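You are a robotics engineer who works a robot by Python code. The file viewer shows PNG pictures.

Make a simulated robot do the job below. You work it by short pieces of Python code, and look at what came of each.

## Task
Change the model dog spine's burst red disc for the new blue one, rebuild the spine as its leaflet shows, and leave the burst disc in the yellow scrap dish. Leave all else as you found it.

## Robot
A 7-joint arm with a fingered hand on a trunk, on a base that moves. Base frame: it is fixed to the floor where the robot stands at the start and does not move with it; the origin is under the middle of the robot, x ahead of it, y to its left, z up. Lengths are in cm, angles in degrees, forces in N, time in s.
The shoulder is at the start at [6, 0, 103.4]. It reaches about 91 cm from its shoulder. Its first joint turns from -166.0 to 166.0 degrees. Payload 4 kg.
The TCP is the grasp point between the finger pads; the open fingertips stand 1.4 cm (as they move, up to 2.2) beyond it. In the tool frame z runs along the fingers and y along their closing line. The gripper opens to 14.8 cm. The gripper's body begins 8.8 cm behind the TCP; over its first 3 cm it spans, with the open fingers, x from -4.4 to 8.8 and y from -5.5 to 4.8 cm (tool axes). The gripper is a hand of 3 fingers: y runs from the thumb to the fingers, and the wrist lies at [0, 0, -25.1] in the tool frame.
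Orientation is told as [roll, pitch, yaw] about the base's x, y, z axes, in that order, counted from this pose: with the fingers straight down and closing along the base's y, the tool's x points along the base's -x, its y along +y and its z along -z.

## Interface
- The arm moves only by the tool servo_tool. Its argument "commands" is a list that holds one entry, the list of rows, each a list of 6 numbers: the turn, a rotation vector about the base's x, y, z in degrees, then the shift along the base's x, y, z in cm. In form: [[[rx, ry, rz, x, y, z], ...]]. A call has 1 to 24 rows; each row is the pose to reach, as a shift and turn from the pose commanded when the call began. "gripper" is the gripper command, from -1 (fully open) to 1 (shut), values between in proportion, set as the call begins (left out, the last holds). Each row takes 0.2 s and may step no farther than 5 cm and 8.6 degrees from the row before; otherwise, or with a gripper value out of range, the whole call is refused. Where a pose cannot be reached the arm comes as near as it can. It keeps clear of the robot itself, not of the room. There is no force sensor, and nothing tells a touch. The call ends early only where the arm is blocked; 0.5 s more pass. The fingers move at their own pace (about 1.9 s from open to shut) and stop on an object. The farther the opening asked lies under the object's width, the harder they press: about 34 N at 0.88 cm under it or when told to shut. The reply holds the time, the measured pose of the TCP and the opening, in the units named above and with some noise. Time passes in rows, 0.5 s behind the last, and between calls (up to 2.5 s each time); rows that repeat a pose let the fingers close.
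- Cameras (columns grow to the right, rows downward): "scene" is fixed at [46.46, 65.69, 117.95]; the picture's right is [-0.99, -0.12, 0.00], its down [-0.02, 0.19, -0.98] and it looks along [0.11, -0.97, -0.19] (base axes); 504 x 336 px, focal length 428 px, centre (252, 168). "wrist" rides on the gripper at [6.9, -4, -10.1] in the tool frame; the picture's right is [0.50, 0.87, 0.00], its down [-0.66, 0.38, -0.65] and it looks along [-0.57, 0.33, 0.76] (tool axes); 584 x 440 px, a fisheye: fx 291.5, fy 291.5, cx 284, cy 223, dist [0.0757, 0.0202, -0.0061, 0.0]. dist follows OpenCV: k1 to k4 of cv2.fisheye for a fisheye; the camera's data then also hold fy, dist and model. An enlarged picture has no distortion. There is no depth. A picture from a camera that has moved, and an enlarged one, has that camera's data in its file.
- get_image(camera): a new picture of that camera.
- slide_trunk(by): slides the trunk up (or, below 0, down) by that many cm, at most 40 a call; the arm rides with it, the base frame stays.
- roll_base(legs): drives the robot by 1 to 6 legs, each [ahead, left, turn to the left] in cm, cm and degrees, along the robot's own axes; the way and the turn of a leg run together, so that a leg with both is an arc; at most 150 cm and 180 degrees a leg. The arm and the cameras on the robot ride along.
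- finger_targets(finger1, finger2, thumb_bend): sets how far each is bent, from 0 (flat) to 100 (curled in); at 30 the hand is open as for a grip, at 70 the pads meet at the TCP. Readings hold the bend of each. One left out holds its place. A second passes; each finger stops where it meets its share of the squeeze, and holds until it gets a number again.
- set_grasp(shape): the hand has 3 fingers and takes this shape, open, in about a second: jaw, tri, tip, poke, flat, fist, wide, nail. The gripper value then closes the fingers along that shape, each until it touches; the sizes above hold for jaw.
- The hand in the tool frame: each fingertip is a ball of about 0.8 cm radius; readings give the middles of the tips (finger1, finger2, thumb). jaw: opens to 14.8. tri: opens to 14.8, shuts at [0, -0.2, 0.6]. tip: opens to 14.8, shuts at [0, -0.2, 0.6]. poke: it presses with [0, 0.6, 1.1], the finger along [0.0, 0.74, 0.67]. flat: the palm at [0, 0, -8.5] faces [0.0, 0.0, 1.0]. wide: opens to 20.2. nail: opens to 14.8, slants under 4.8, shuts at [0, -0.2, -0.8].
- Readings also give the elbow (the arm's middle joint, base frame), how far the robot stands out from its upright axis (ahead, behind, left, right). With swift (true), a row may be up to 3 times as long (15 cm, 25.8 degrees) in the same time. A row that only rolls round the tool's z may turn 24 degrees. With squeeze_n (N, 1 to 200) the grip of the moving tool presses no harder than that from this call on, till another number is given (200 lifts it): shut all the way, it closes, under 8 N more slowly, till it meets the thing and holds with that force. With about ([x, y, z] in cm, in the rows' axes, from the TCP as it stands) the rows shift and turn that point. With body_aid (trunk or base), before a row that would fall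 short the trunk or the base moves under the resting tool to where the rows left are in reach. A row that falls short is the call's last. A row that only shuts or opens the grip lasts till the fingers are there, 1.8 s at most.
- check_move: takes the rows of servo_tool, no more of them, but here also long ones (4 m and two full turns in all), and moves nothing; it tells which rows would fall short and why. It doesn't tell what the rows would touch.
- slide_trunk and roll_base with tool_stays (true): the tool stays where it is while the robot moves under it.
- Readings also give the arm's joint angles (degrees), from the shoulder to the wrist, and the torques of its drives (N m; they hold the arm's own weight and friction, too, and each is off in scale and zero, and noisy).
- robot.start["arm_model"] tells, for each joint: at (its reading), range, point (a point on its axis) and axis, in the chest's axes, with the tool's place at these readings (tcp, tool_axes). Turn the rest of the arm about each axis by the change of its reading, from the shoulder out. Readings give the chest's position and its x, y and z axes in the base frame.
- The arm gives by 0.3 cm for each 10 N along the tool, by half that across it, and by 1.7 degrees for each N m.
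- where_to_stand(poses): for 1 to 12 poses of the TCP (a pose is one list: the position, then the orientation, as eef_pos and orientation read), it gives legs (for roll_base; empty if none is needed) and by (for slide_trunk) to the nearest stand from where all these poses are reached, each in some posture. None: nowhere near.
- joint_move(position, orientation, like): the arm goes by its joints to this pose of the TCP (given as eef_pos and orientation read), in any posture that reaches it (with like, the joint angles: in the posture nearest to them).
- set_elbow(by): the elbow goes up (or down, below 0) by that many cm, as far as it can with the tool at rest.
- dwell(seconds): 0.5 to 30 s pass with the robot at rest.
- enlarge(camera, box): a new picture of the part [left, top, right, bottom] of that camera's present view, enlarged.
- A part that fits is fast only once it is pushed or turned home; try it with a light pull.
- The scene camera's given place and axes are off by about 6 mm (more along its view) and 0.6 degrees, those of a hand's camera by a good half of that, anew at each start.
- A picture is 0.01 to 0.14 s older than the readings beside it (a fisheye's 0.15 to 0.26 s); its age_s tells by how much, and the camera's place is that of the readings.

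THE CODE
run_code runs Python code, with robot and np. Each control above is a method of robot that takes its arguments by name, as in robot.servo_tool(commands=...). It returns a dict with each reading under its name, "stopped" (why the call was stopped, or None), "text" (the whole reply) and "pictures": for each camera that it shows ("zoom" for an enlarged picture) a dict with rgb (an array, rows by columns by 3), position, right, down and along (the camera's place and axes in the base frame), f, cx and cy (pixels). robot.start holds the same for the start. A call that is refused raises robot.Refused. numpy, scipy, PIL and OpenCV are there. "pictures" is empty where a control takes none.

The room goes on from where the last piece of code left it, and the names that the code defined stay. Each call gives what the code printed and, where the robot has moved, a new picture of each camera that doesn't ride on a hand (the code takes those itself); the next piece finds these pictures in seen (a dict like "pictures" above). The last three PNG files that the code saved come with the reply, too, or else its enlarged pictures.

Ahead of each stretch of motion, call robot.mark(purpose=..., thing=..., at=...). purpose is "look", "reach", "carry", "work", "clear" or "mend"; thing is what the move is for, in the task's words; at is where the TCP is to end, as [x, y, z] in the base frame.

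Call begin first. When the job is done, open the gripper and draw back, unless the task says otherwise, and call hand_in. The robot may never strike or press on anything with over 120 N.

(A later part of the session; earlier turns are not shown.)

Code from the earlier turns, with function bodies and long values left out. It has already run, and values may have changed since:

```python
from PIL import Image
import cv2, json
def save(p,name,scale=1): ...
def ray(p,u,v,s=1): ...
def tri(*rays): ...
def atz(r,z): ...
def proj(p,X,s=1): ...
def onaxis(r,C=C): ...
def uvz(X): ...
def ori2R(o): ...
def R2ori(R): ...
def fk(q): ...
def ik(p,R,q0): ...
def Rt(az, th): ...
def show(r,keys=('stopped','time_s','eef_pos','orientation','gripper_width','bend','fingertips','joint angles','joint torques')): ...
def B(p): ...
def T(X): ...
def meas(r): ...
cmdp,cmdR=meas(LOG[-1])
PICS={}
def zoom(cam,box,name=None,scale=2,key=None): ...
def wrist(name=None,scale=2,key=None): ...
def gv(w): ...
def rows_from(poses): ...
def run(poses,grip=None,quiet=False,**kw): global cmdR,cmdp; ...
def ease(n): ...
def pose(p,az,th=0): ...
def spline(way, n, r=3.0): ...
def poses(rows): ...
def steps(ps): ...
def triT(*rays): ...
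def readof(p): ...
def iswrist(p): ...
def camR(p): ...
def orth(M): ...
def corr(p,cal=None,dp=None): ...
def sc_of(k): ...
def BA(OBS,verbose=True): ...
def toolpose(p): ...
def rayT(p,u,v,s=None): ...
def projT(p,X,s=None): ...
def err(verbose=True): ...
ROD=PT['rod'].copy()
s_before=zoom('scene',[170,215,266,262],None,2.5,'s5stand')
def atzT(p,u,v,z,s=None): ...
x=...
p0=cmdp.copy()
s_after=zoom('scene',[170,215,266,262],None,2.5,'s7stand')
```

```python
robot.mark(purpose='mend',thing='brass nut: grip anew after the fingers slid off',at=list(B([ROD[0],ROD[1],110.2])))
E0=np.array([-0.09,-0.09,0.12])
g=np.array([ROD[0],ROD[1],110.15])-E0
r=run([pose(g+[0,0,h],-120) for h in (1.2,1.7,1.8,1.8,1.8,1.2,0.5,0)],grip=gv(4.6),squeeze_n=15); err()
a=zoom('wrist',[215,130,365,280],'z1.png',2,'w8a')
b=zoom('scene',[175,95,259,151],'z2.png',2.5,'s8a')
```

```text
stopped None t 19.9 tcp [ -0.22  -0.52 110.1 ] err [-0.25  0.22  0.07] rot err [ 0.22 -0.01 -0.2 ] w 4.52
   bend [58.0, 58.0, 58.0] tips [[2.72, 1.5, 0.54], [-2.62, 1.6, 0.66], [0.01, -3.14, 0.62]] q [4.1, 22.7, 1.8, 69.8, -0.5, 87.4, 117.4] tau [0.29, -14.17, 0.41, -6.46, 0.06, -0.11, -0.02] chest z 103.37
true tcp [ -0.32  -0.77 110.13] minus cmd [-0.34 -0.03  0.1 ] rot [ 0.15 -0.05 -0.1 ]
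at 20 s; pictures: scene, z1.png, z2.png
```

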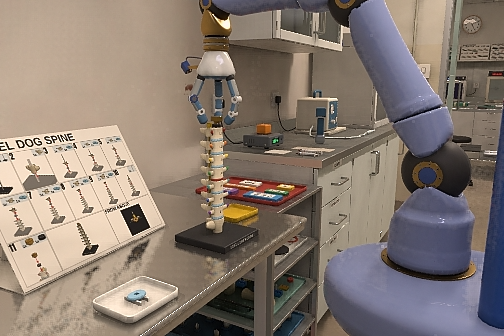

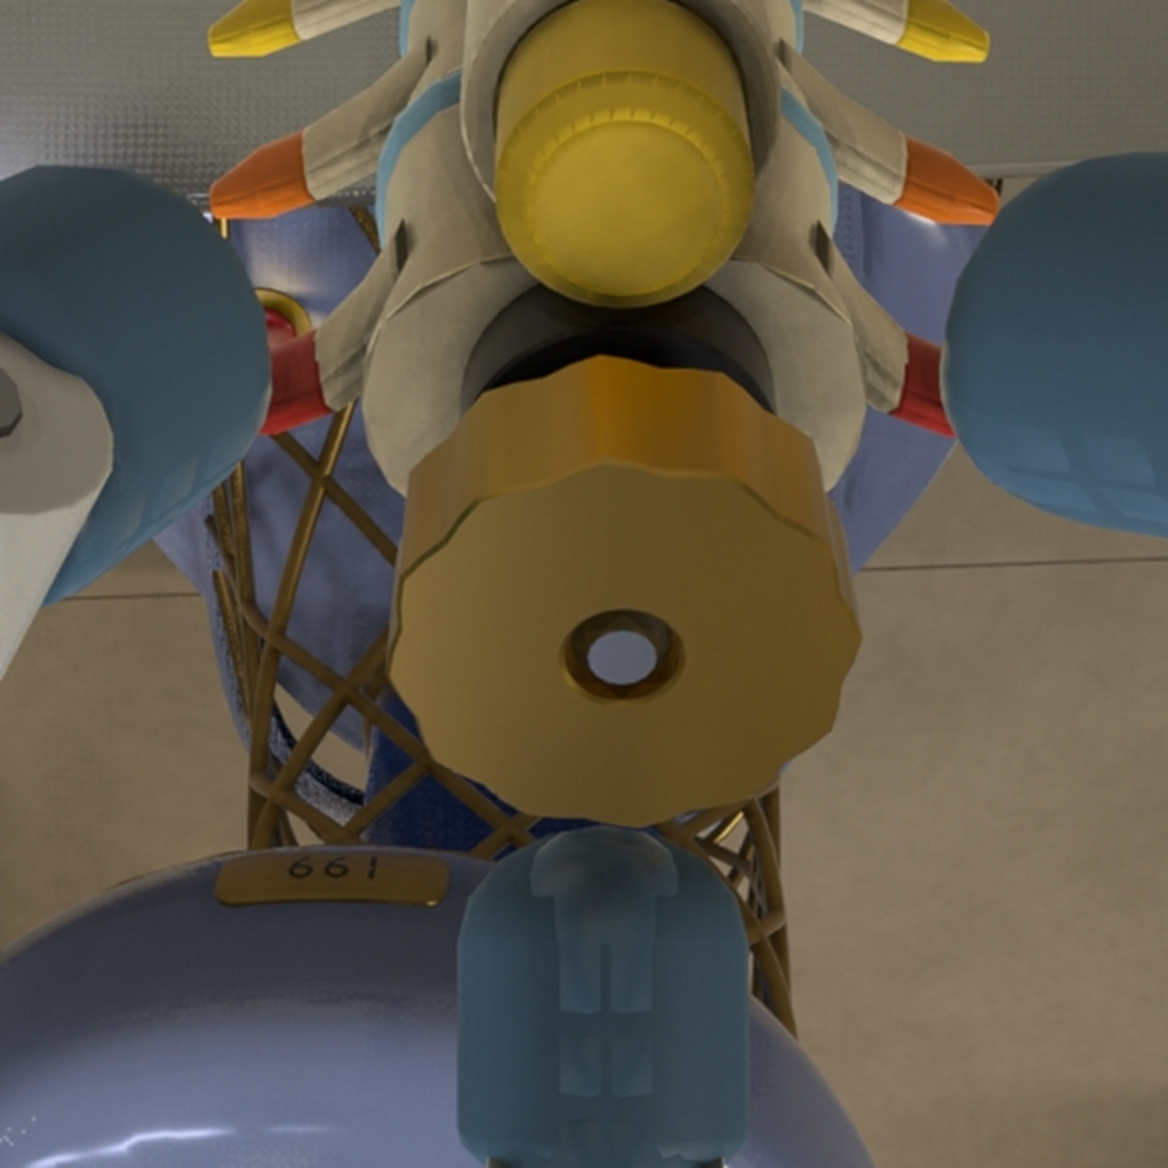

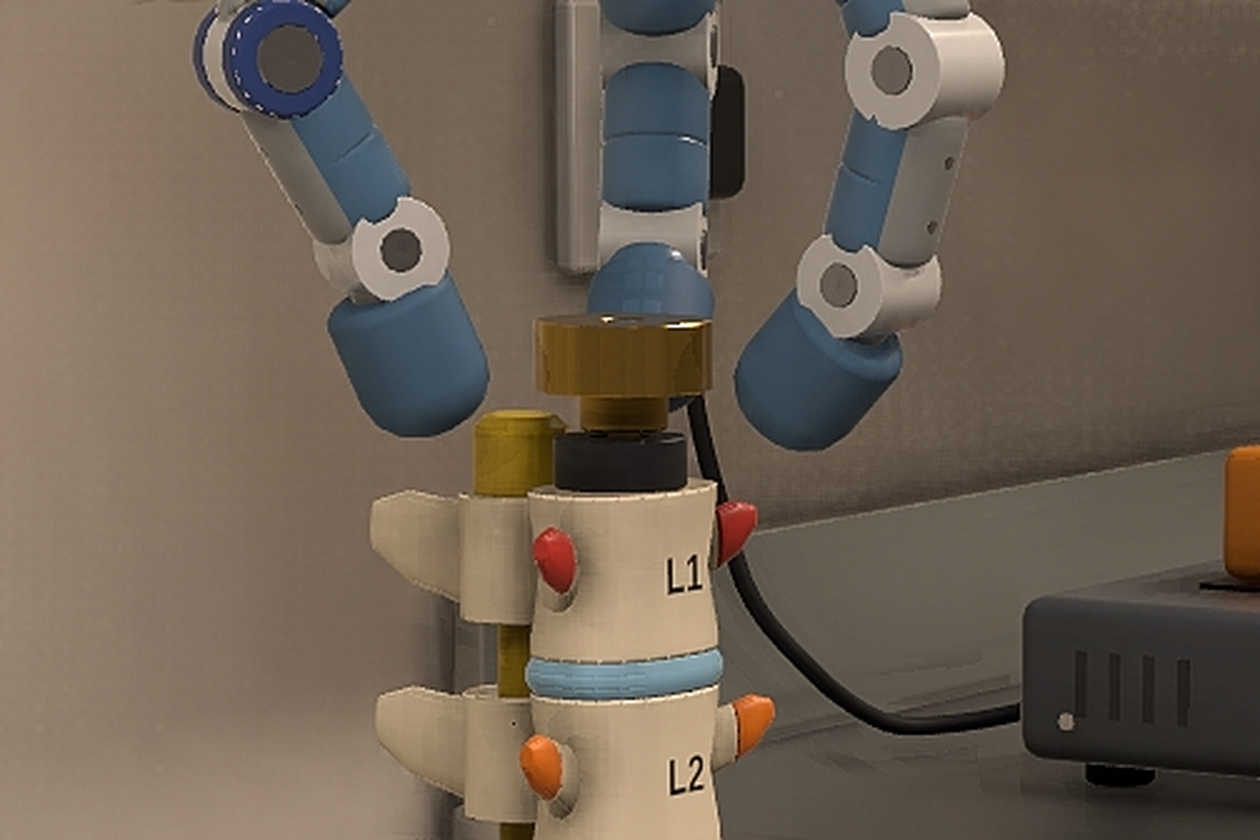

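```python
for k,c,pts in [('w8a',(622,655),[(606,463),(389,672),(861,637),(644,826),(747,478),(478,500)])]:
    c0=atzT(PICS[k],*c,110.35); print(k,c0,[ (round(np.degrees(np.arctan2(*(atzT(PICS[k],*q,110.35)-c0)[1::-1]))%30,1),round(np.linalg.norm(atzT(PICS[k],*q,110.35)-c0),2)) for q in pts])
def crop(k,y0,y1,x0,x1,f=6,g=1.8): return np.clip(cv2.resize(PICS[k]['rgb'][y0:y1,x0:x1],None,fx=f,fy=f,interpolation=cv2.INTER_CUBIC)*g,0,255).astype(np.uint8)
Image.fromarray(np.hstack([crop('s3a',175,250,200,300),crop('s8a',115,190,200,300)])).save('z3.png')
for k,y in (('s3a',60),('s6a',0),('s7a',0),('s8a',0)):
    im=PICS[k]['rgb'].astype(float); col=im[150+y:168+y,218:228].mean(1); print(k,(col[:,0]-col[:,2]).round(0), col[:,2].round(0))
```

```text
w8a [ -0.13  -0.85 110.35] [(np.float64(4.6), np.float64(1.35)), (np.float64(5.1), np.float64(1.37)), (np.float64(5.3), np.float64(1.38)), (np.float64(6.6), np.float64(1.39)), (np.float64(1.9), np.float64(1.4)), (np.float64(6.3), np.float64(1.37))]
s3a [98. 98. 98. 98. 98. 98. 96. 86. 65. 44. 34. 32. 31. 33. 36. 41. 44. 43.] [36. 36. 36. 36. 36. 36. 38. 43. 54. 72. 78. 78. 78. 76. 75. 70. 55. 50.]
s6a [53. 54. 55. 57. 59. 60. 61. 60. 53. 41. 34. 32. 32. 32. 32. 35. 37. 38.] [18. 19. 18. 18. 20. 20. 19. 23. 65. 78. 81. 82. 81. 81. 84. 66. 52. 41.]
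s7a [95. 96. 97. 97. 97. 96. 88. 68. 46. 34. 32. 32. 32. 33. 37. 43. 47. 47.] [36. 36. 36. 37. 37. 38. 44. 49. 69. 77. 78. 79. 80. 80. 79. 70. 56. 49.]
s8a [77. 77. 78. 78. 79. 79. 76. 64. 46. 34. 32. 32. 32. 34. 39. 46. 49. 47.] [25. 26. 26. 26. 26. 26. 28. 40. 73. 78. 80. 80. 81. 80. 78. 75. 56. 44.]
at 20 s; pictures: z3.png
```

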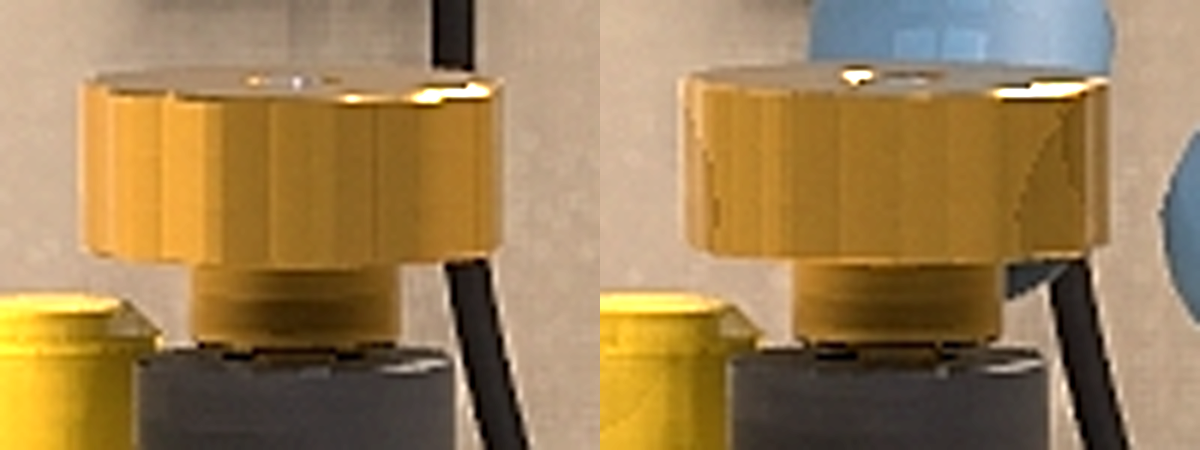

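```python
p0=cmdp+[0.17,-0.06,0.25]
robot.mark(purpose='work',thing='unscrew the brass nut',at=list(B(p0)))
r=run([pose(p0,-120)]*4,grip=1,squeeze_n=10); err()
ang=np.array([6,18,36,54,72,90,108,126,144,162,174,180])
try:
    r=run([pose(p0+[0,0,0.12*d/180],-120+d) for d in ang])
except robot.Refused as ex:
    print('refused',ex)
    r=run([pose(p0,-120+d) for d in ang])
err()
a=zoom('wrist',[215,130,365,280],'z1.png',2,'w9a')
b=zoom('scene',[175,95,259,151],'z2.png',2.5,'s9a')
```

```text
stopped None t 21.2 tcp [  0.09  -0.65 110.37] err [-0.1   0.15  0.09] rot err [ 0.22 -0.01 -0.2 ] w 2.16
   bend [64.0, 63.0, 64.0] tips [[1.69, 0.98, 0.6], [-1.83, 1.1, 0.58], [0.0, -1.82, 0.56]] q [4.1, 23.2, 1.8, 68.7, -0.5, 88.0, 117.3] tau [0.54, -14.05, 0.35, -6.76, 0.04, -0.36, -0.03] chest z 103.37
true tcp [ -0.    -0.71 110.42] minus cmd [-0.2   0.09  0.14] rot [ 0.2  -0.17 -0.07]
stopped None t 24.1 tcp [ -0.09  -0.81 110.45] err [-0.28 -0.01  0.05] rot err [0.06 0.31 0.4 ] w 2.19
   bend [64.0, 64.0, 64.0] tips [[1.7, 0.92, 0.57], [-1.55, 1.05, 0.59], [0.0, -1.82, 0.56]] q [23.7, 26.0, 32.6, 68.3, -13.6, 89.7, -54.4] tau [0.64, -14.46, 1.48, -8.33, -0.43, -1.0, -0.08] chest z 103.35
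true tcp [ -0.04  -0.88 110.49] minus cmd [-0.24 -0.08  0.09] rot [0.05 0.37 0.34]
at 24 s; pictures: scene, z1.png, z2.png
```

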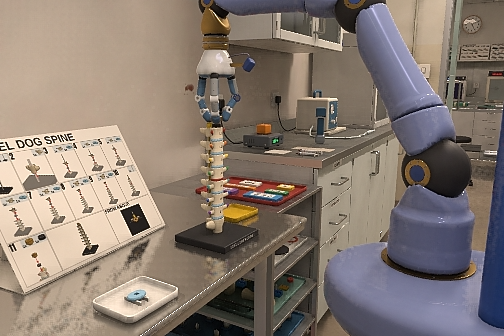

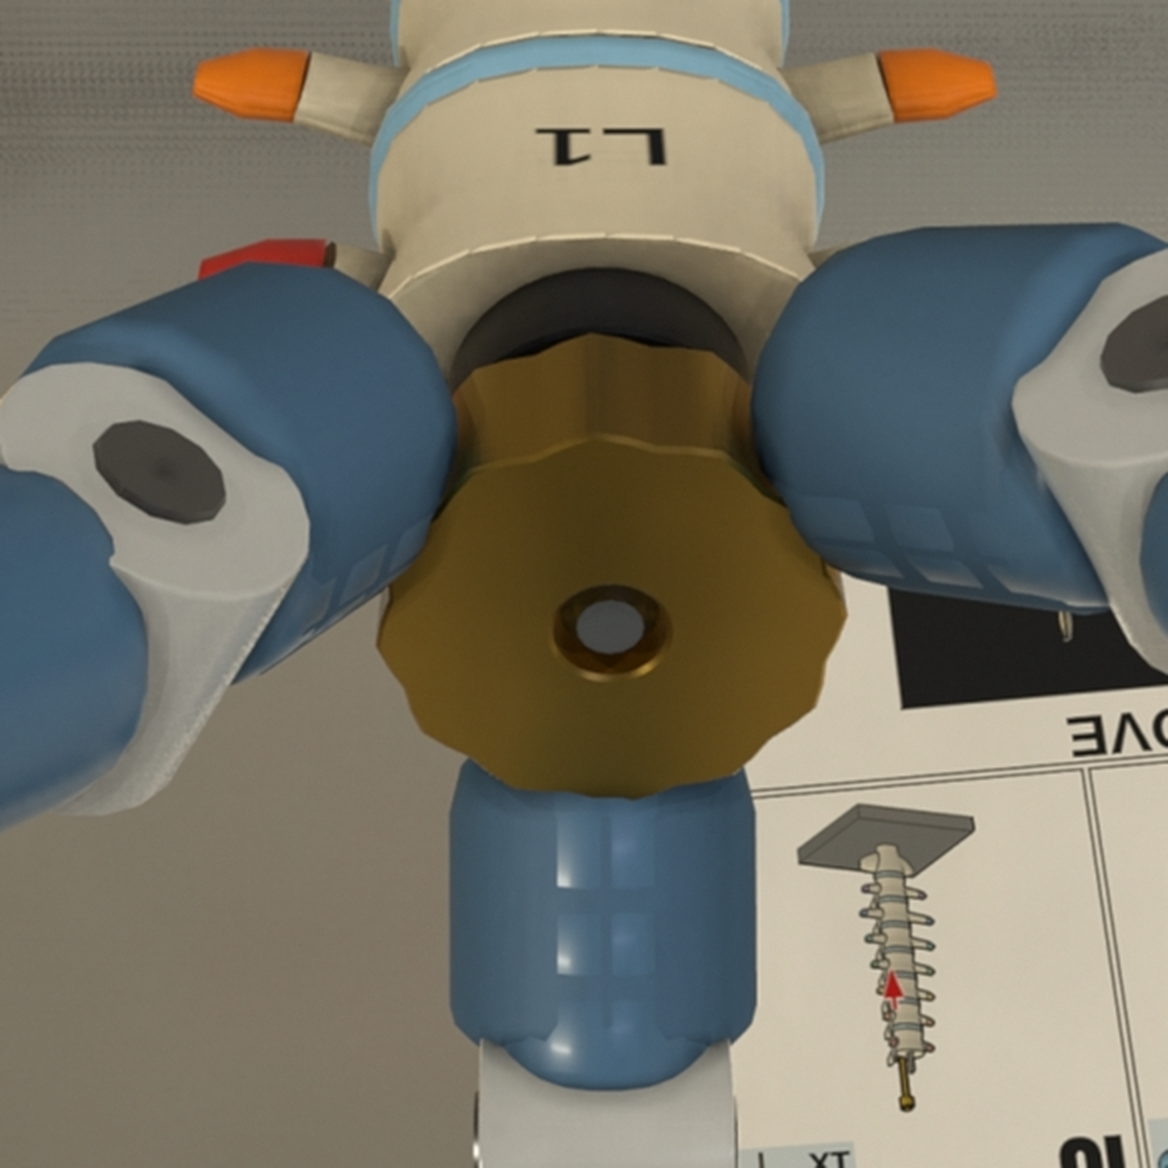

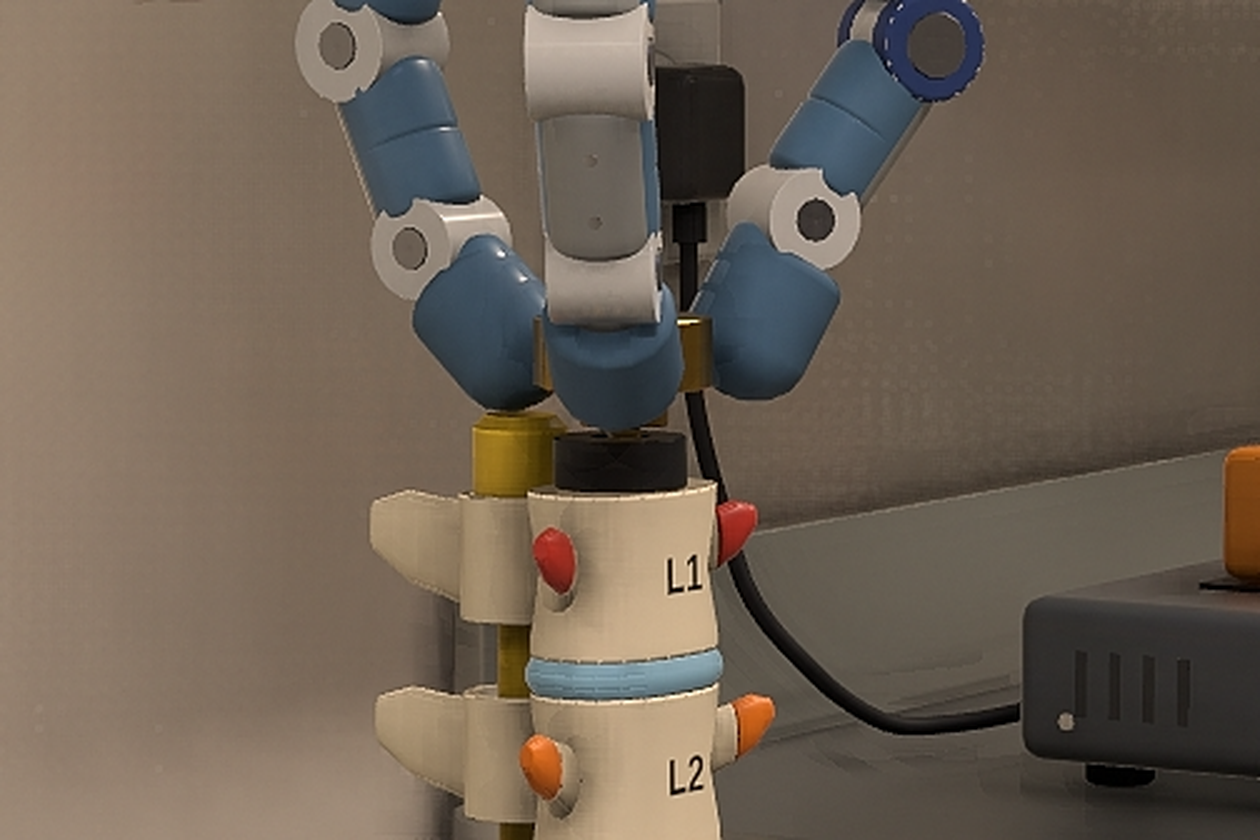

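```python
p0=cmdp.copy()
ang=np.array([6,18,36,54,72,90,102,108])
ps=[pose(p0+[0,0,0.25*d/108],60+d) for d in ang]
print(robot.check_move(commands=[rows_from(ps)])['text'])
r=run(ps); err()
a=zoom('wrist',[215,130,365,280],'z1.png',2,'w10a')
b=zoom('scene',[189,105,245,142],'z2.png',2.5,'s10a')
```

```text
every row is in reach
fingertips at the last pose, as now bent (base frame): [[64.5, -35.5, 110.2], [66.4, -32.8, 110.2], [67.8, -35.8, 110.2]]
stopped None t 26.1 tcp [ -0.01  -0.76 110.57] err [-0.2   0.04 -0.08] rot err [0.06 0.29 0.  ] w 2.14
   bend [64.0, 63.0, 64.0] tips [[1.55, 1.04, 0.61], [-1.69, 1.03, 0.64], [0.0, -1.81, 0.55]] q [35.1, 31.0, 53.6, 68.3, -24.3, 92.1, -154.8] tau [-0.01, -15.37, 3.71, -8.31, -0.12, -0.47, -0.05] chest z 103.37
true tcp [ -0.07  -0.78 110.58] minus cmd [-0.27  0.02 -0.07] rot [ 0.17  0.15 -0.17]
at 26 s; pictures: scene, z1.png, z2.png
```

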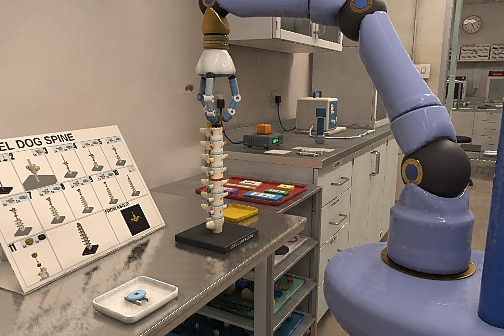

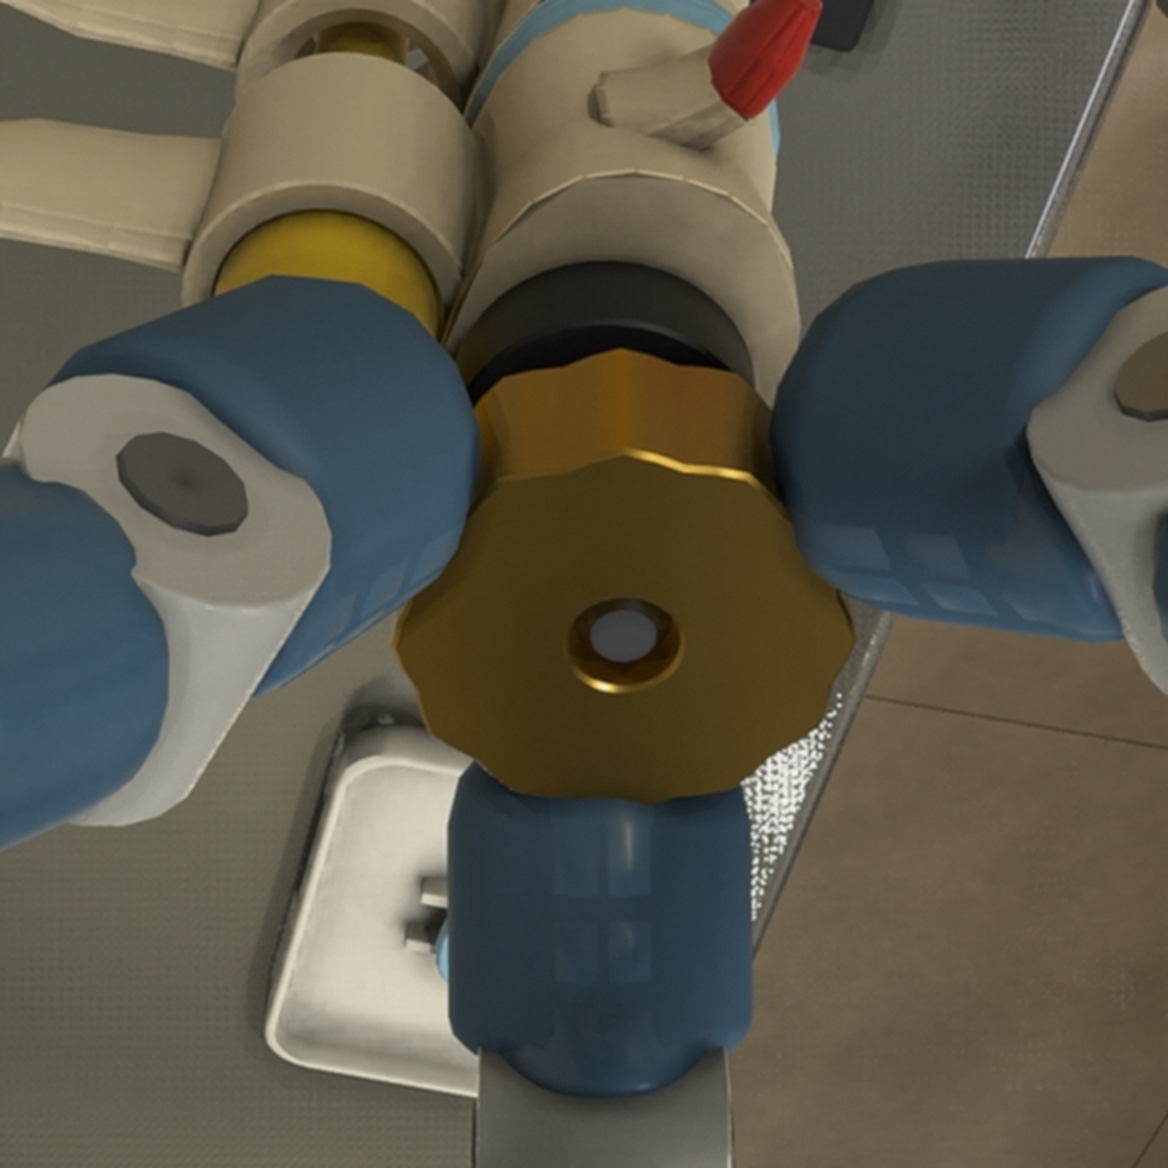

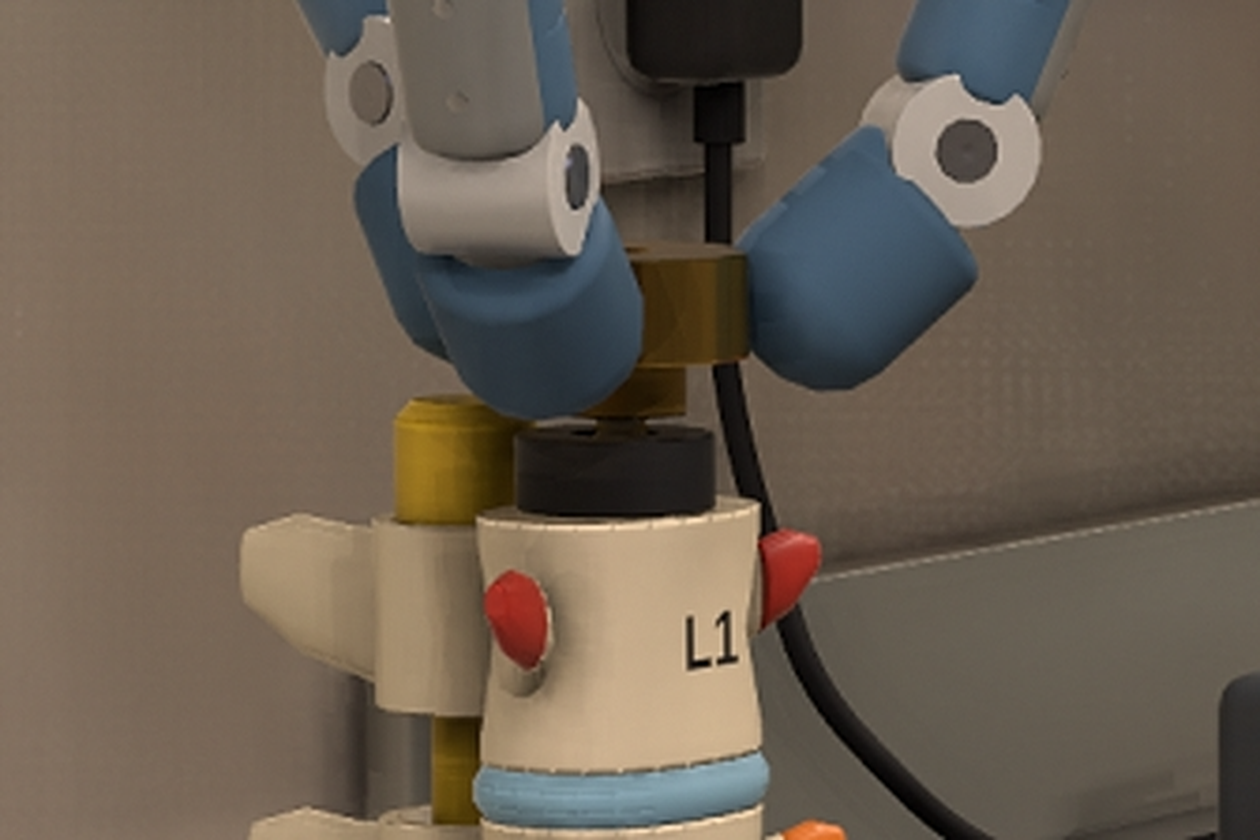

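```python
def roll_rows(p_from,p_to,a0,a1,step=23.0):
    n=int(np.ceil(abs(a1-a0)/step))+1
    w=np.ones(n); w[0]=w[-1]=0.5; s=np.cumsum(w)/w.sum()
    return [pose(p_from+(p_to-p_from)*t,a0+(a1-a0)*t) for t in s]
NUTXY=np.array([ROD[0]+0.2,ROD[1]+0.05])
def nut_dz(key=None):
    z=zoom('scene',[189,105,245,142],'z2.png',2.5,key); return z
TURNED=21+288
def unscrew_stroke(z0,rise):
    global TURNED
    pa=cmdp.copy(); pb=np.r_[NUTXY,z0]
    run([pose(pa,168)]+roll_rows(pa,pb,168,-168),grip=gv(3.8),quiet=True); e,_=err()
    r=run([pose(pb,-168)]*3+roll_rows(pb,pb+[0,0,rise],-168,168),grip=1,squeeze_n=10); err(); TURNED+=336
unscrew_stroke(110.38,0.3)
a=zoom('wrist',[215,130,365,280],'z1.png',2,'w11a'); nut_dz('s11a')
```

```text
true tcp [ -0.1   -0.91 110.63] minus cmd [-0.23 -0.13  0.25] rot [-0.17 -0.13  0.16]
stopped None t 36.1 tcp [ -0.05  -0.8  110.71] err [-0.18 -0.02  0.03] rot err [-0.08  0.12  0.3 ] w 2.15
   bend [64.0, 64.0, 64.0] tips [[1.8, 1.04, 0.58], [-1.72, 0.98, 0.6], [0.07, -1.79, 0.54]] q [34.7, 30.8, 53.2, 67.9, -24.2, 92.4, -155.3] tau [0.08, -14.86, 3.38, -7.01, 0.09, -0.55, -0.02] chest z 103.37
true tcp [ -0.02  -0.85 110.72] minus cmd [-0.16 -0.06  0.04] rot [-0.03  0.13  0.34]
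at 36 s; pictures: scene, z1.png, z2.png
```

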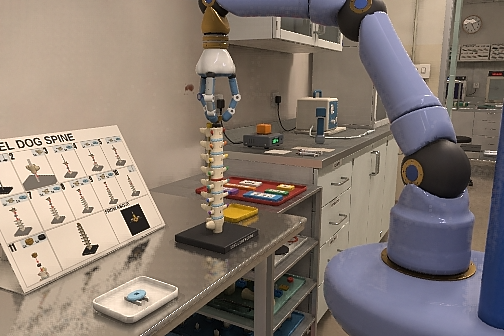

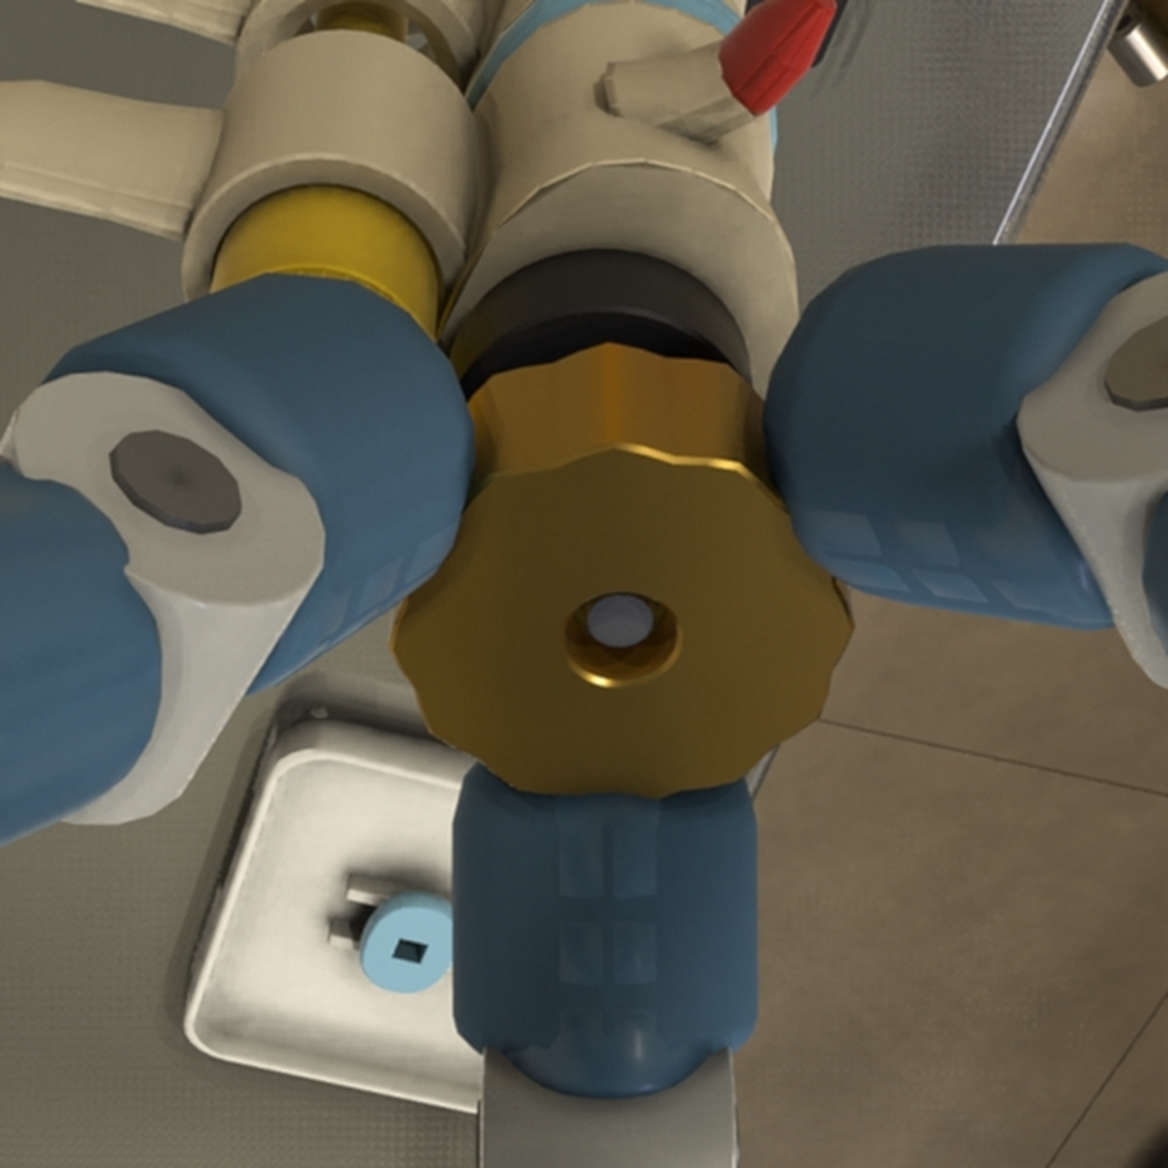

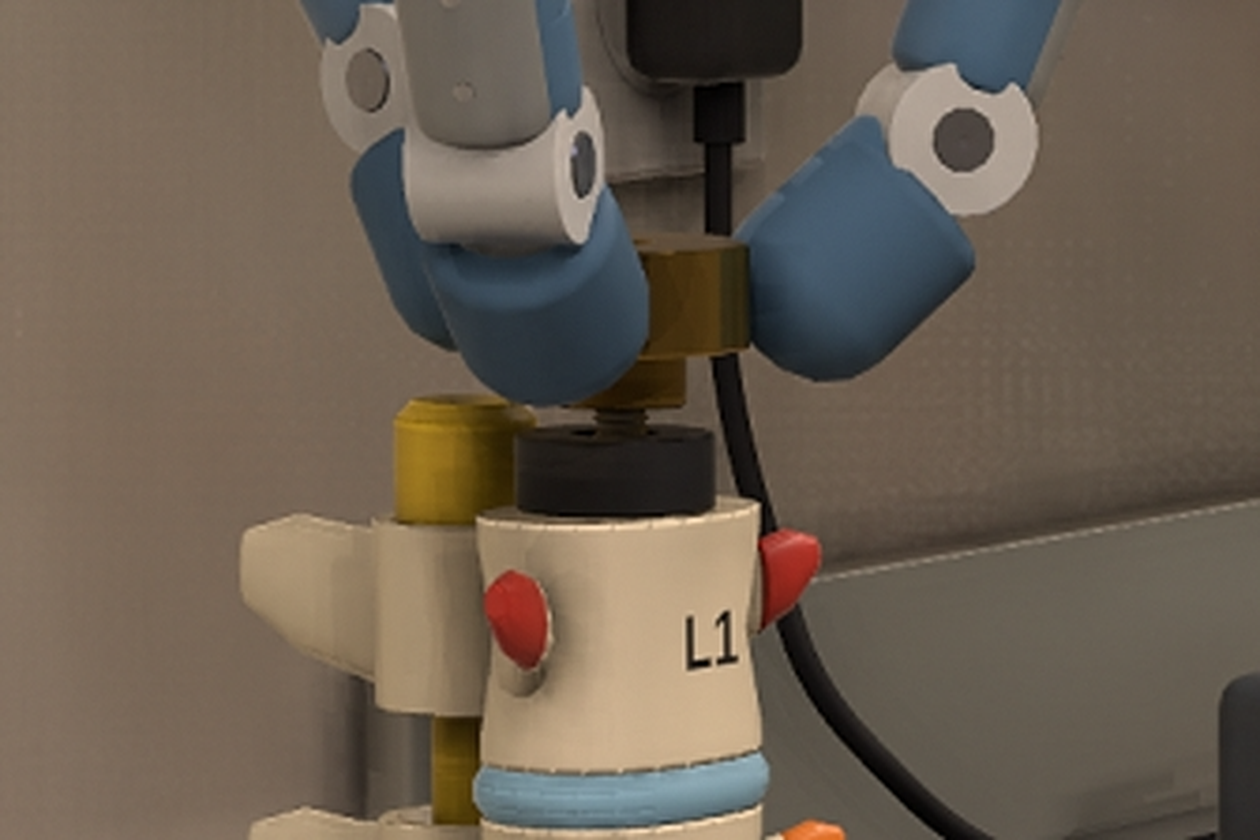

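```python
def nut_bottom(z):
    im=z['rgb'].astype(float); g=(im[:,:,0]-im[:,:,2])[:,278:284].mean(1); b=im[:,278:284,2].mean(1)
    ys=np.arange(40,166); d=np.diff(b)[ys]; return g,b
r=run([pose(cmdp+[0,0,h],168) for h in (0.2,0.4)]); err()
z=nut_dz('s12a')
for k in ('s10a','s11a','s12a'):
    g,b=nut_bottom(PICS[k]); print(k,b[132:150].round(0))
```

```text
stopped None t 36.8 tcp [ -0.05  -0.71 110.77] err [-0.18  0.08 -0.31] rot err [-0.18  0.14  0.2 ] w 2.15
   bend [64.0, 63.0, 64.0] tips [[1.8, 1.04, 0.58], [-1.66, 0.98, 0.77], [0.07, -1.79, 0.54]] q [34.5, 30.8, 53.1, 67.5, -24.2, 92.7, -155.2] tau [0.38, -17.5, 4.33, -9.84, -0.18, -0.72, -0.04] chest z 103.35
true tcp [ -0.11  -0.73 110.91] minus cmd [-0.24  0.05 -0.17] rot [0.03 0.13 0.08]
s10a [18. 18. 18. 18. 18. 18. 18. 17. 18. 18. 17. 18. 20. 41. 64. 68. 72. 74.]
s11a [17. 17. 17. 17. 16. 17. 17. 13. 16. 34. 53. 67. 72. 74. 73. 73. 73. 74.]
s12a [17. 18. 18. 17. 18. 18. 19. 15. 18. 39. 57. 68. 71. 72. 72. 72. 73. 73.]
at 37 s; pictures: scene, z2.png
```

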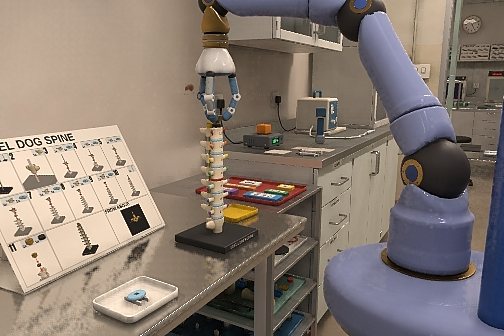

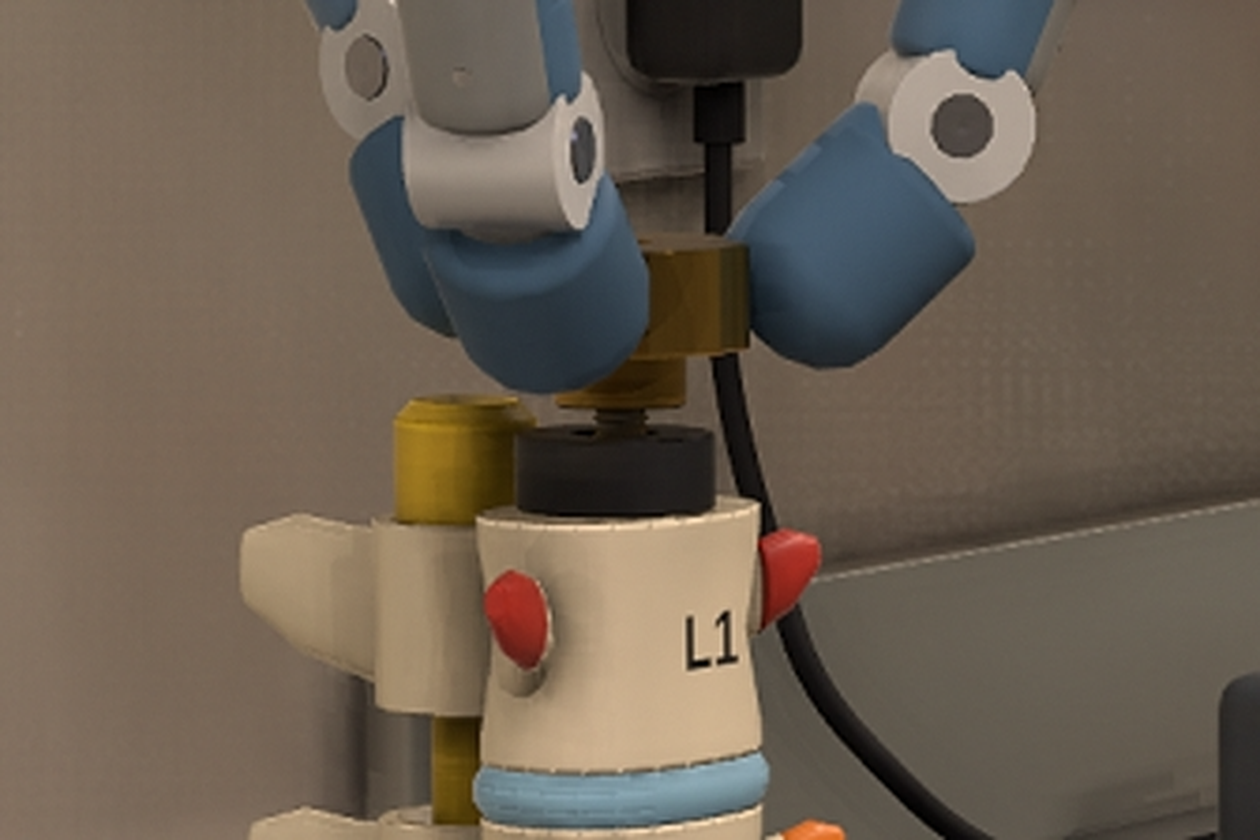

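```python
def nut_edge(z):
    g,b=nut_bottom(z); ys=[y for y in range(60,160) if b[y]<45<=b[y+1] and b[y-3]<45 and b[y-8]<45]
    y=ys[0]; return y+(45-b[y])/(b[y+1]-b[y])
prev=nut_edge(PICS['s12a']); print(prev, nut_edge(PICS['s10a']))
NUTRISE=0.2
for i in range(2):
    unscrew_stroke(110.15+NUTRISE,0.6)
    z=nut_dz('s13a'); y=nut_edge(z); d=(prev-y)/38.1; NUTRISE+=d; prev=y; print('rise',round(d,3),'total',round(NUTRISE,2),'turned',TURNED)
    if d>0.16 or d<0.05: break
a=zoom('wrist',[215,130,365,280],'z1.png',2,'w13a')
```

```text
92.19565217391305 92.77777777777777
true tcp [ -0.08  -0.77 110.51] minus cmd [-0.22  0.01  0.16] rot [ 0.15 -0.08  0.14]
stopped None t 46.6 tcp [  0.05  -0.66 110.77] err [-0.08  0.12 -0.18] rot err [-0.14 -0.18  0.2 ] w 2.33
   bend [63.0, 64.0, 64.0] tips [[1.77, 0.99, 0.58], [-1.57, 0.99, 0.64], [-0.03, -1.84, 0.55]] q [34.8, 30.6, 53.3, 68.1, -24.2, 92.1, -155.2] tau [1.99, -17.54, 2.99, -9.54, -0.94, -0.37, -0.05] chest z 103.38
true tcp [  0.09  -0.74 110.82] minus cmd [-0.05  0.04 -0.13] rot [ 0.04 -0.11  0.17]
rise 0.075 total 0.27 turned 981
true tcp [ -0.07  -0.9  110.61] minus cmd [-0.21 -0.12  0.19] rot [-0.01 -0.28 -0.25]
stopped None t 56.3 tcp [ -0.02  -0.66 110.89] err [-0.16  0.12 -0.13] rot err [-0.15  0.24  0.3 ] w 2.17
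   bend [64.0, 64.0, 64.0] tips [[1.65, 0.94, 0.57], [-1.7, 1.0, 0.66], [0.07, -1.78, 0.48]] q [34.8, 30.9, 53.6, 67.6, -24.5, 92.8, -155.3] tau [0.43, -17.12, 4.46, -10.05, -0.28, -0.72, 0.02] chest z 103.37
true tcp [ -0.01  -0.76 110.83] minus cmd [-0.15  0.03 -0.2 ] rot [-0.03  0.24  0.31]
rise 0.085 total 0.36 turned 1317
at 56 s; pictures: scene, z2.png, z1.png
```

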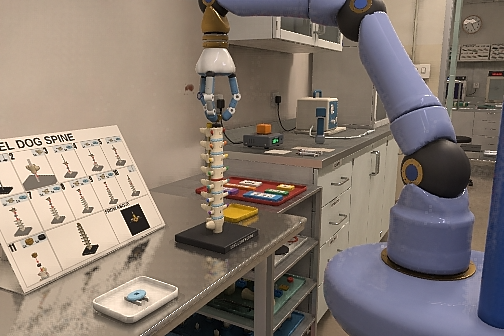

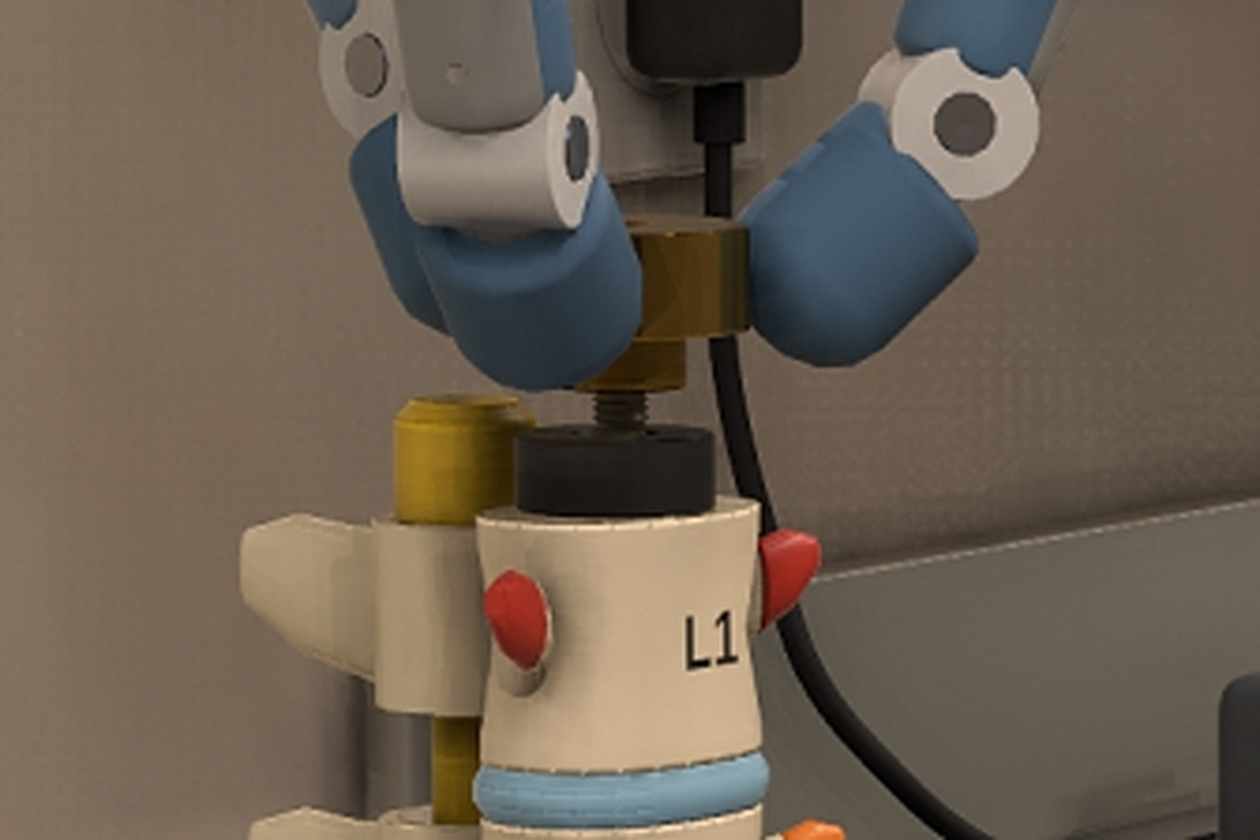

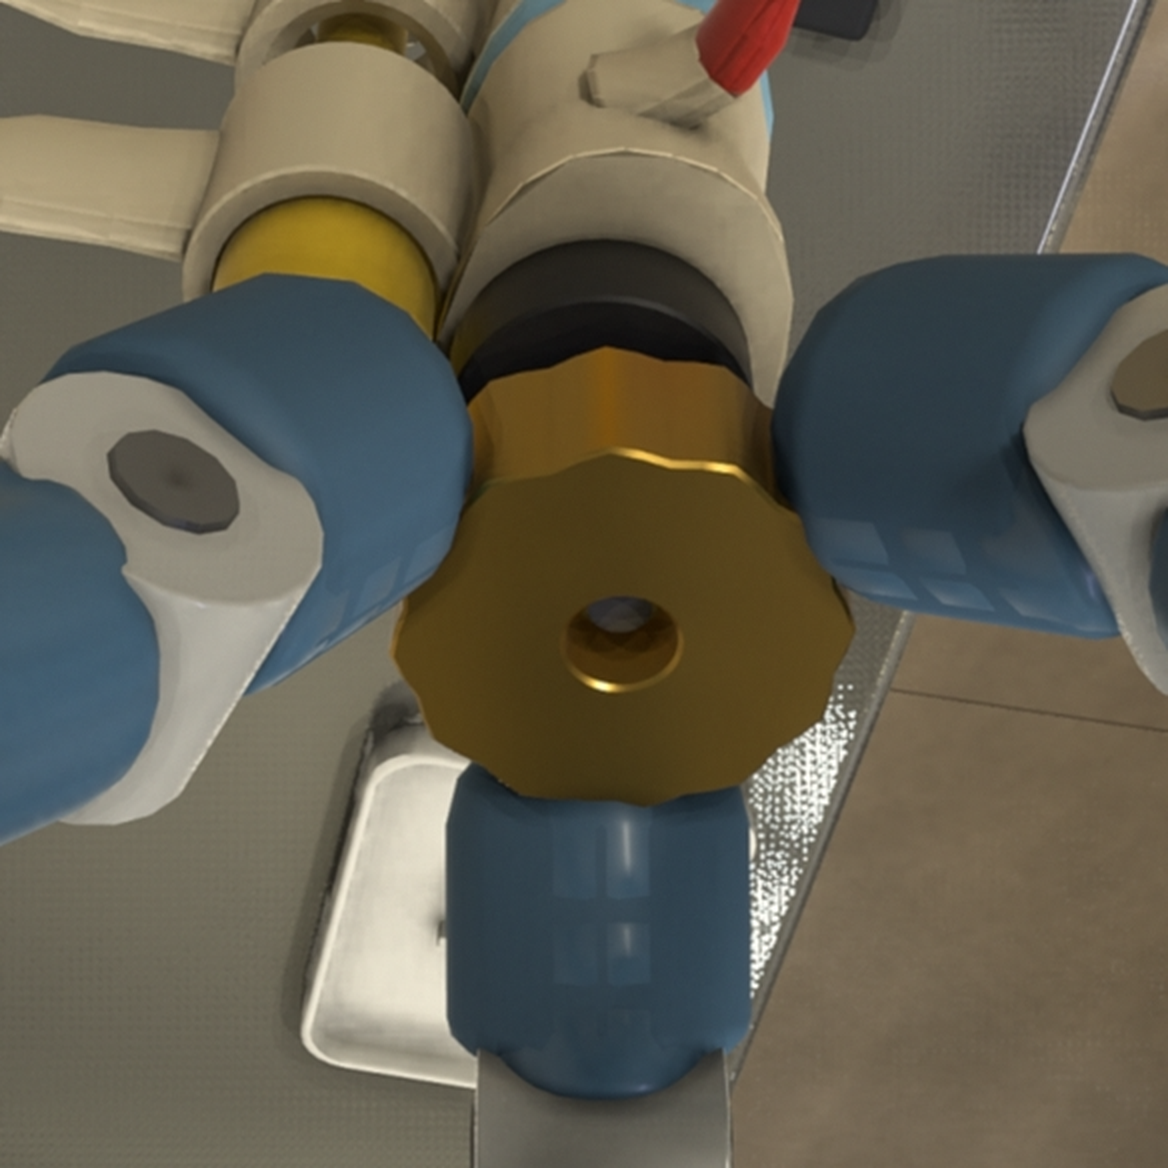

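```python
import datetime; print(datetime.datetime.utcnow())
def nut_edge(z):
    g,b=nut_bottom(z); ys=[y for y in range(30,160) if b[y]<45<=b[y+1] and np.all(b[y-18:y]<45)]
    y=ys[-1]; return y+(45-b[y])/(b[y+1]-b[y])
print([nut_edge(PICS[k]) for k in ('s10a','s12a','s13a')])
prev=nut_edge(PICS['s13a']); NUTRISE=0.37
for i in range(4):
    unscrew_stroke(110.15+NUTRISE,0.55)
    z=nut_dz('s14a'); y=nut_edge(z); d=(prev-y)/38.1; NUTRISE+=d; prev=y; print('rise',round(d,3),'total',round(NUTRISE,2),'turned',TURNED)
    if d>0.14 or d<0.06: break
a=zoom('wrist',[215,130,365,280],'z1.png',2,'w14a'); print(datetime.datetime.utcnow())
```

```text
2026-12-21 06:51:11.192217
[np.float64(145.16058394160584), np.float64(141.33333333333334), np.float64(134.46610169491527)]
true tcp [  0.03  -0.74 110.67] minus cmd [-0.11  0.04  0.15] rot [ 0.12  0.15 -0.22]
stopped None t 66.0 tcp [  0.01  -0.77 111.26] err [-0.12  0.02  0.19] rot err [-0.08  0.12  0.4 ] w 2.31
   bend [64.0, 64.0, 64.0] tips [[1.71, 0.88, 0.63], [-1.68, 0.93, 0.6], [-0.03, -1.82, 0.55]] q [34.4, 30.9, 53.4, 66.9, -24.4, 93.2, -155.4] tau [0.31, -12.98, 2.86, -6.36, -0.08, 0.03, 0.0] chest z 103.39
true tcp [  0.01  -0.89 111.24] minus cmd [-0.13 -0.1   0.17] rot [-0.04  0.15  0.38]
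rise 0.471 total 0.84 turned 1653
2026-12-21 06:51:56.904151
at 66 s; pictures: scene, z2.png, z1.png
```

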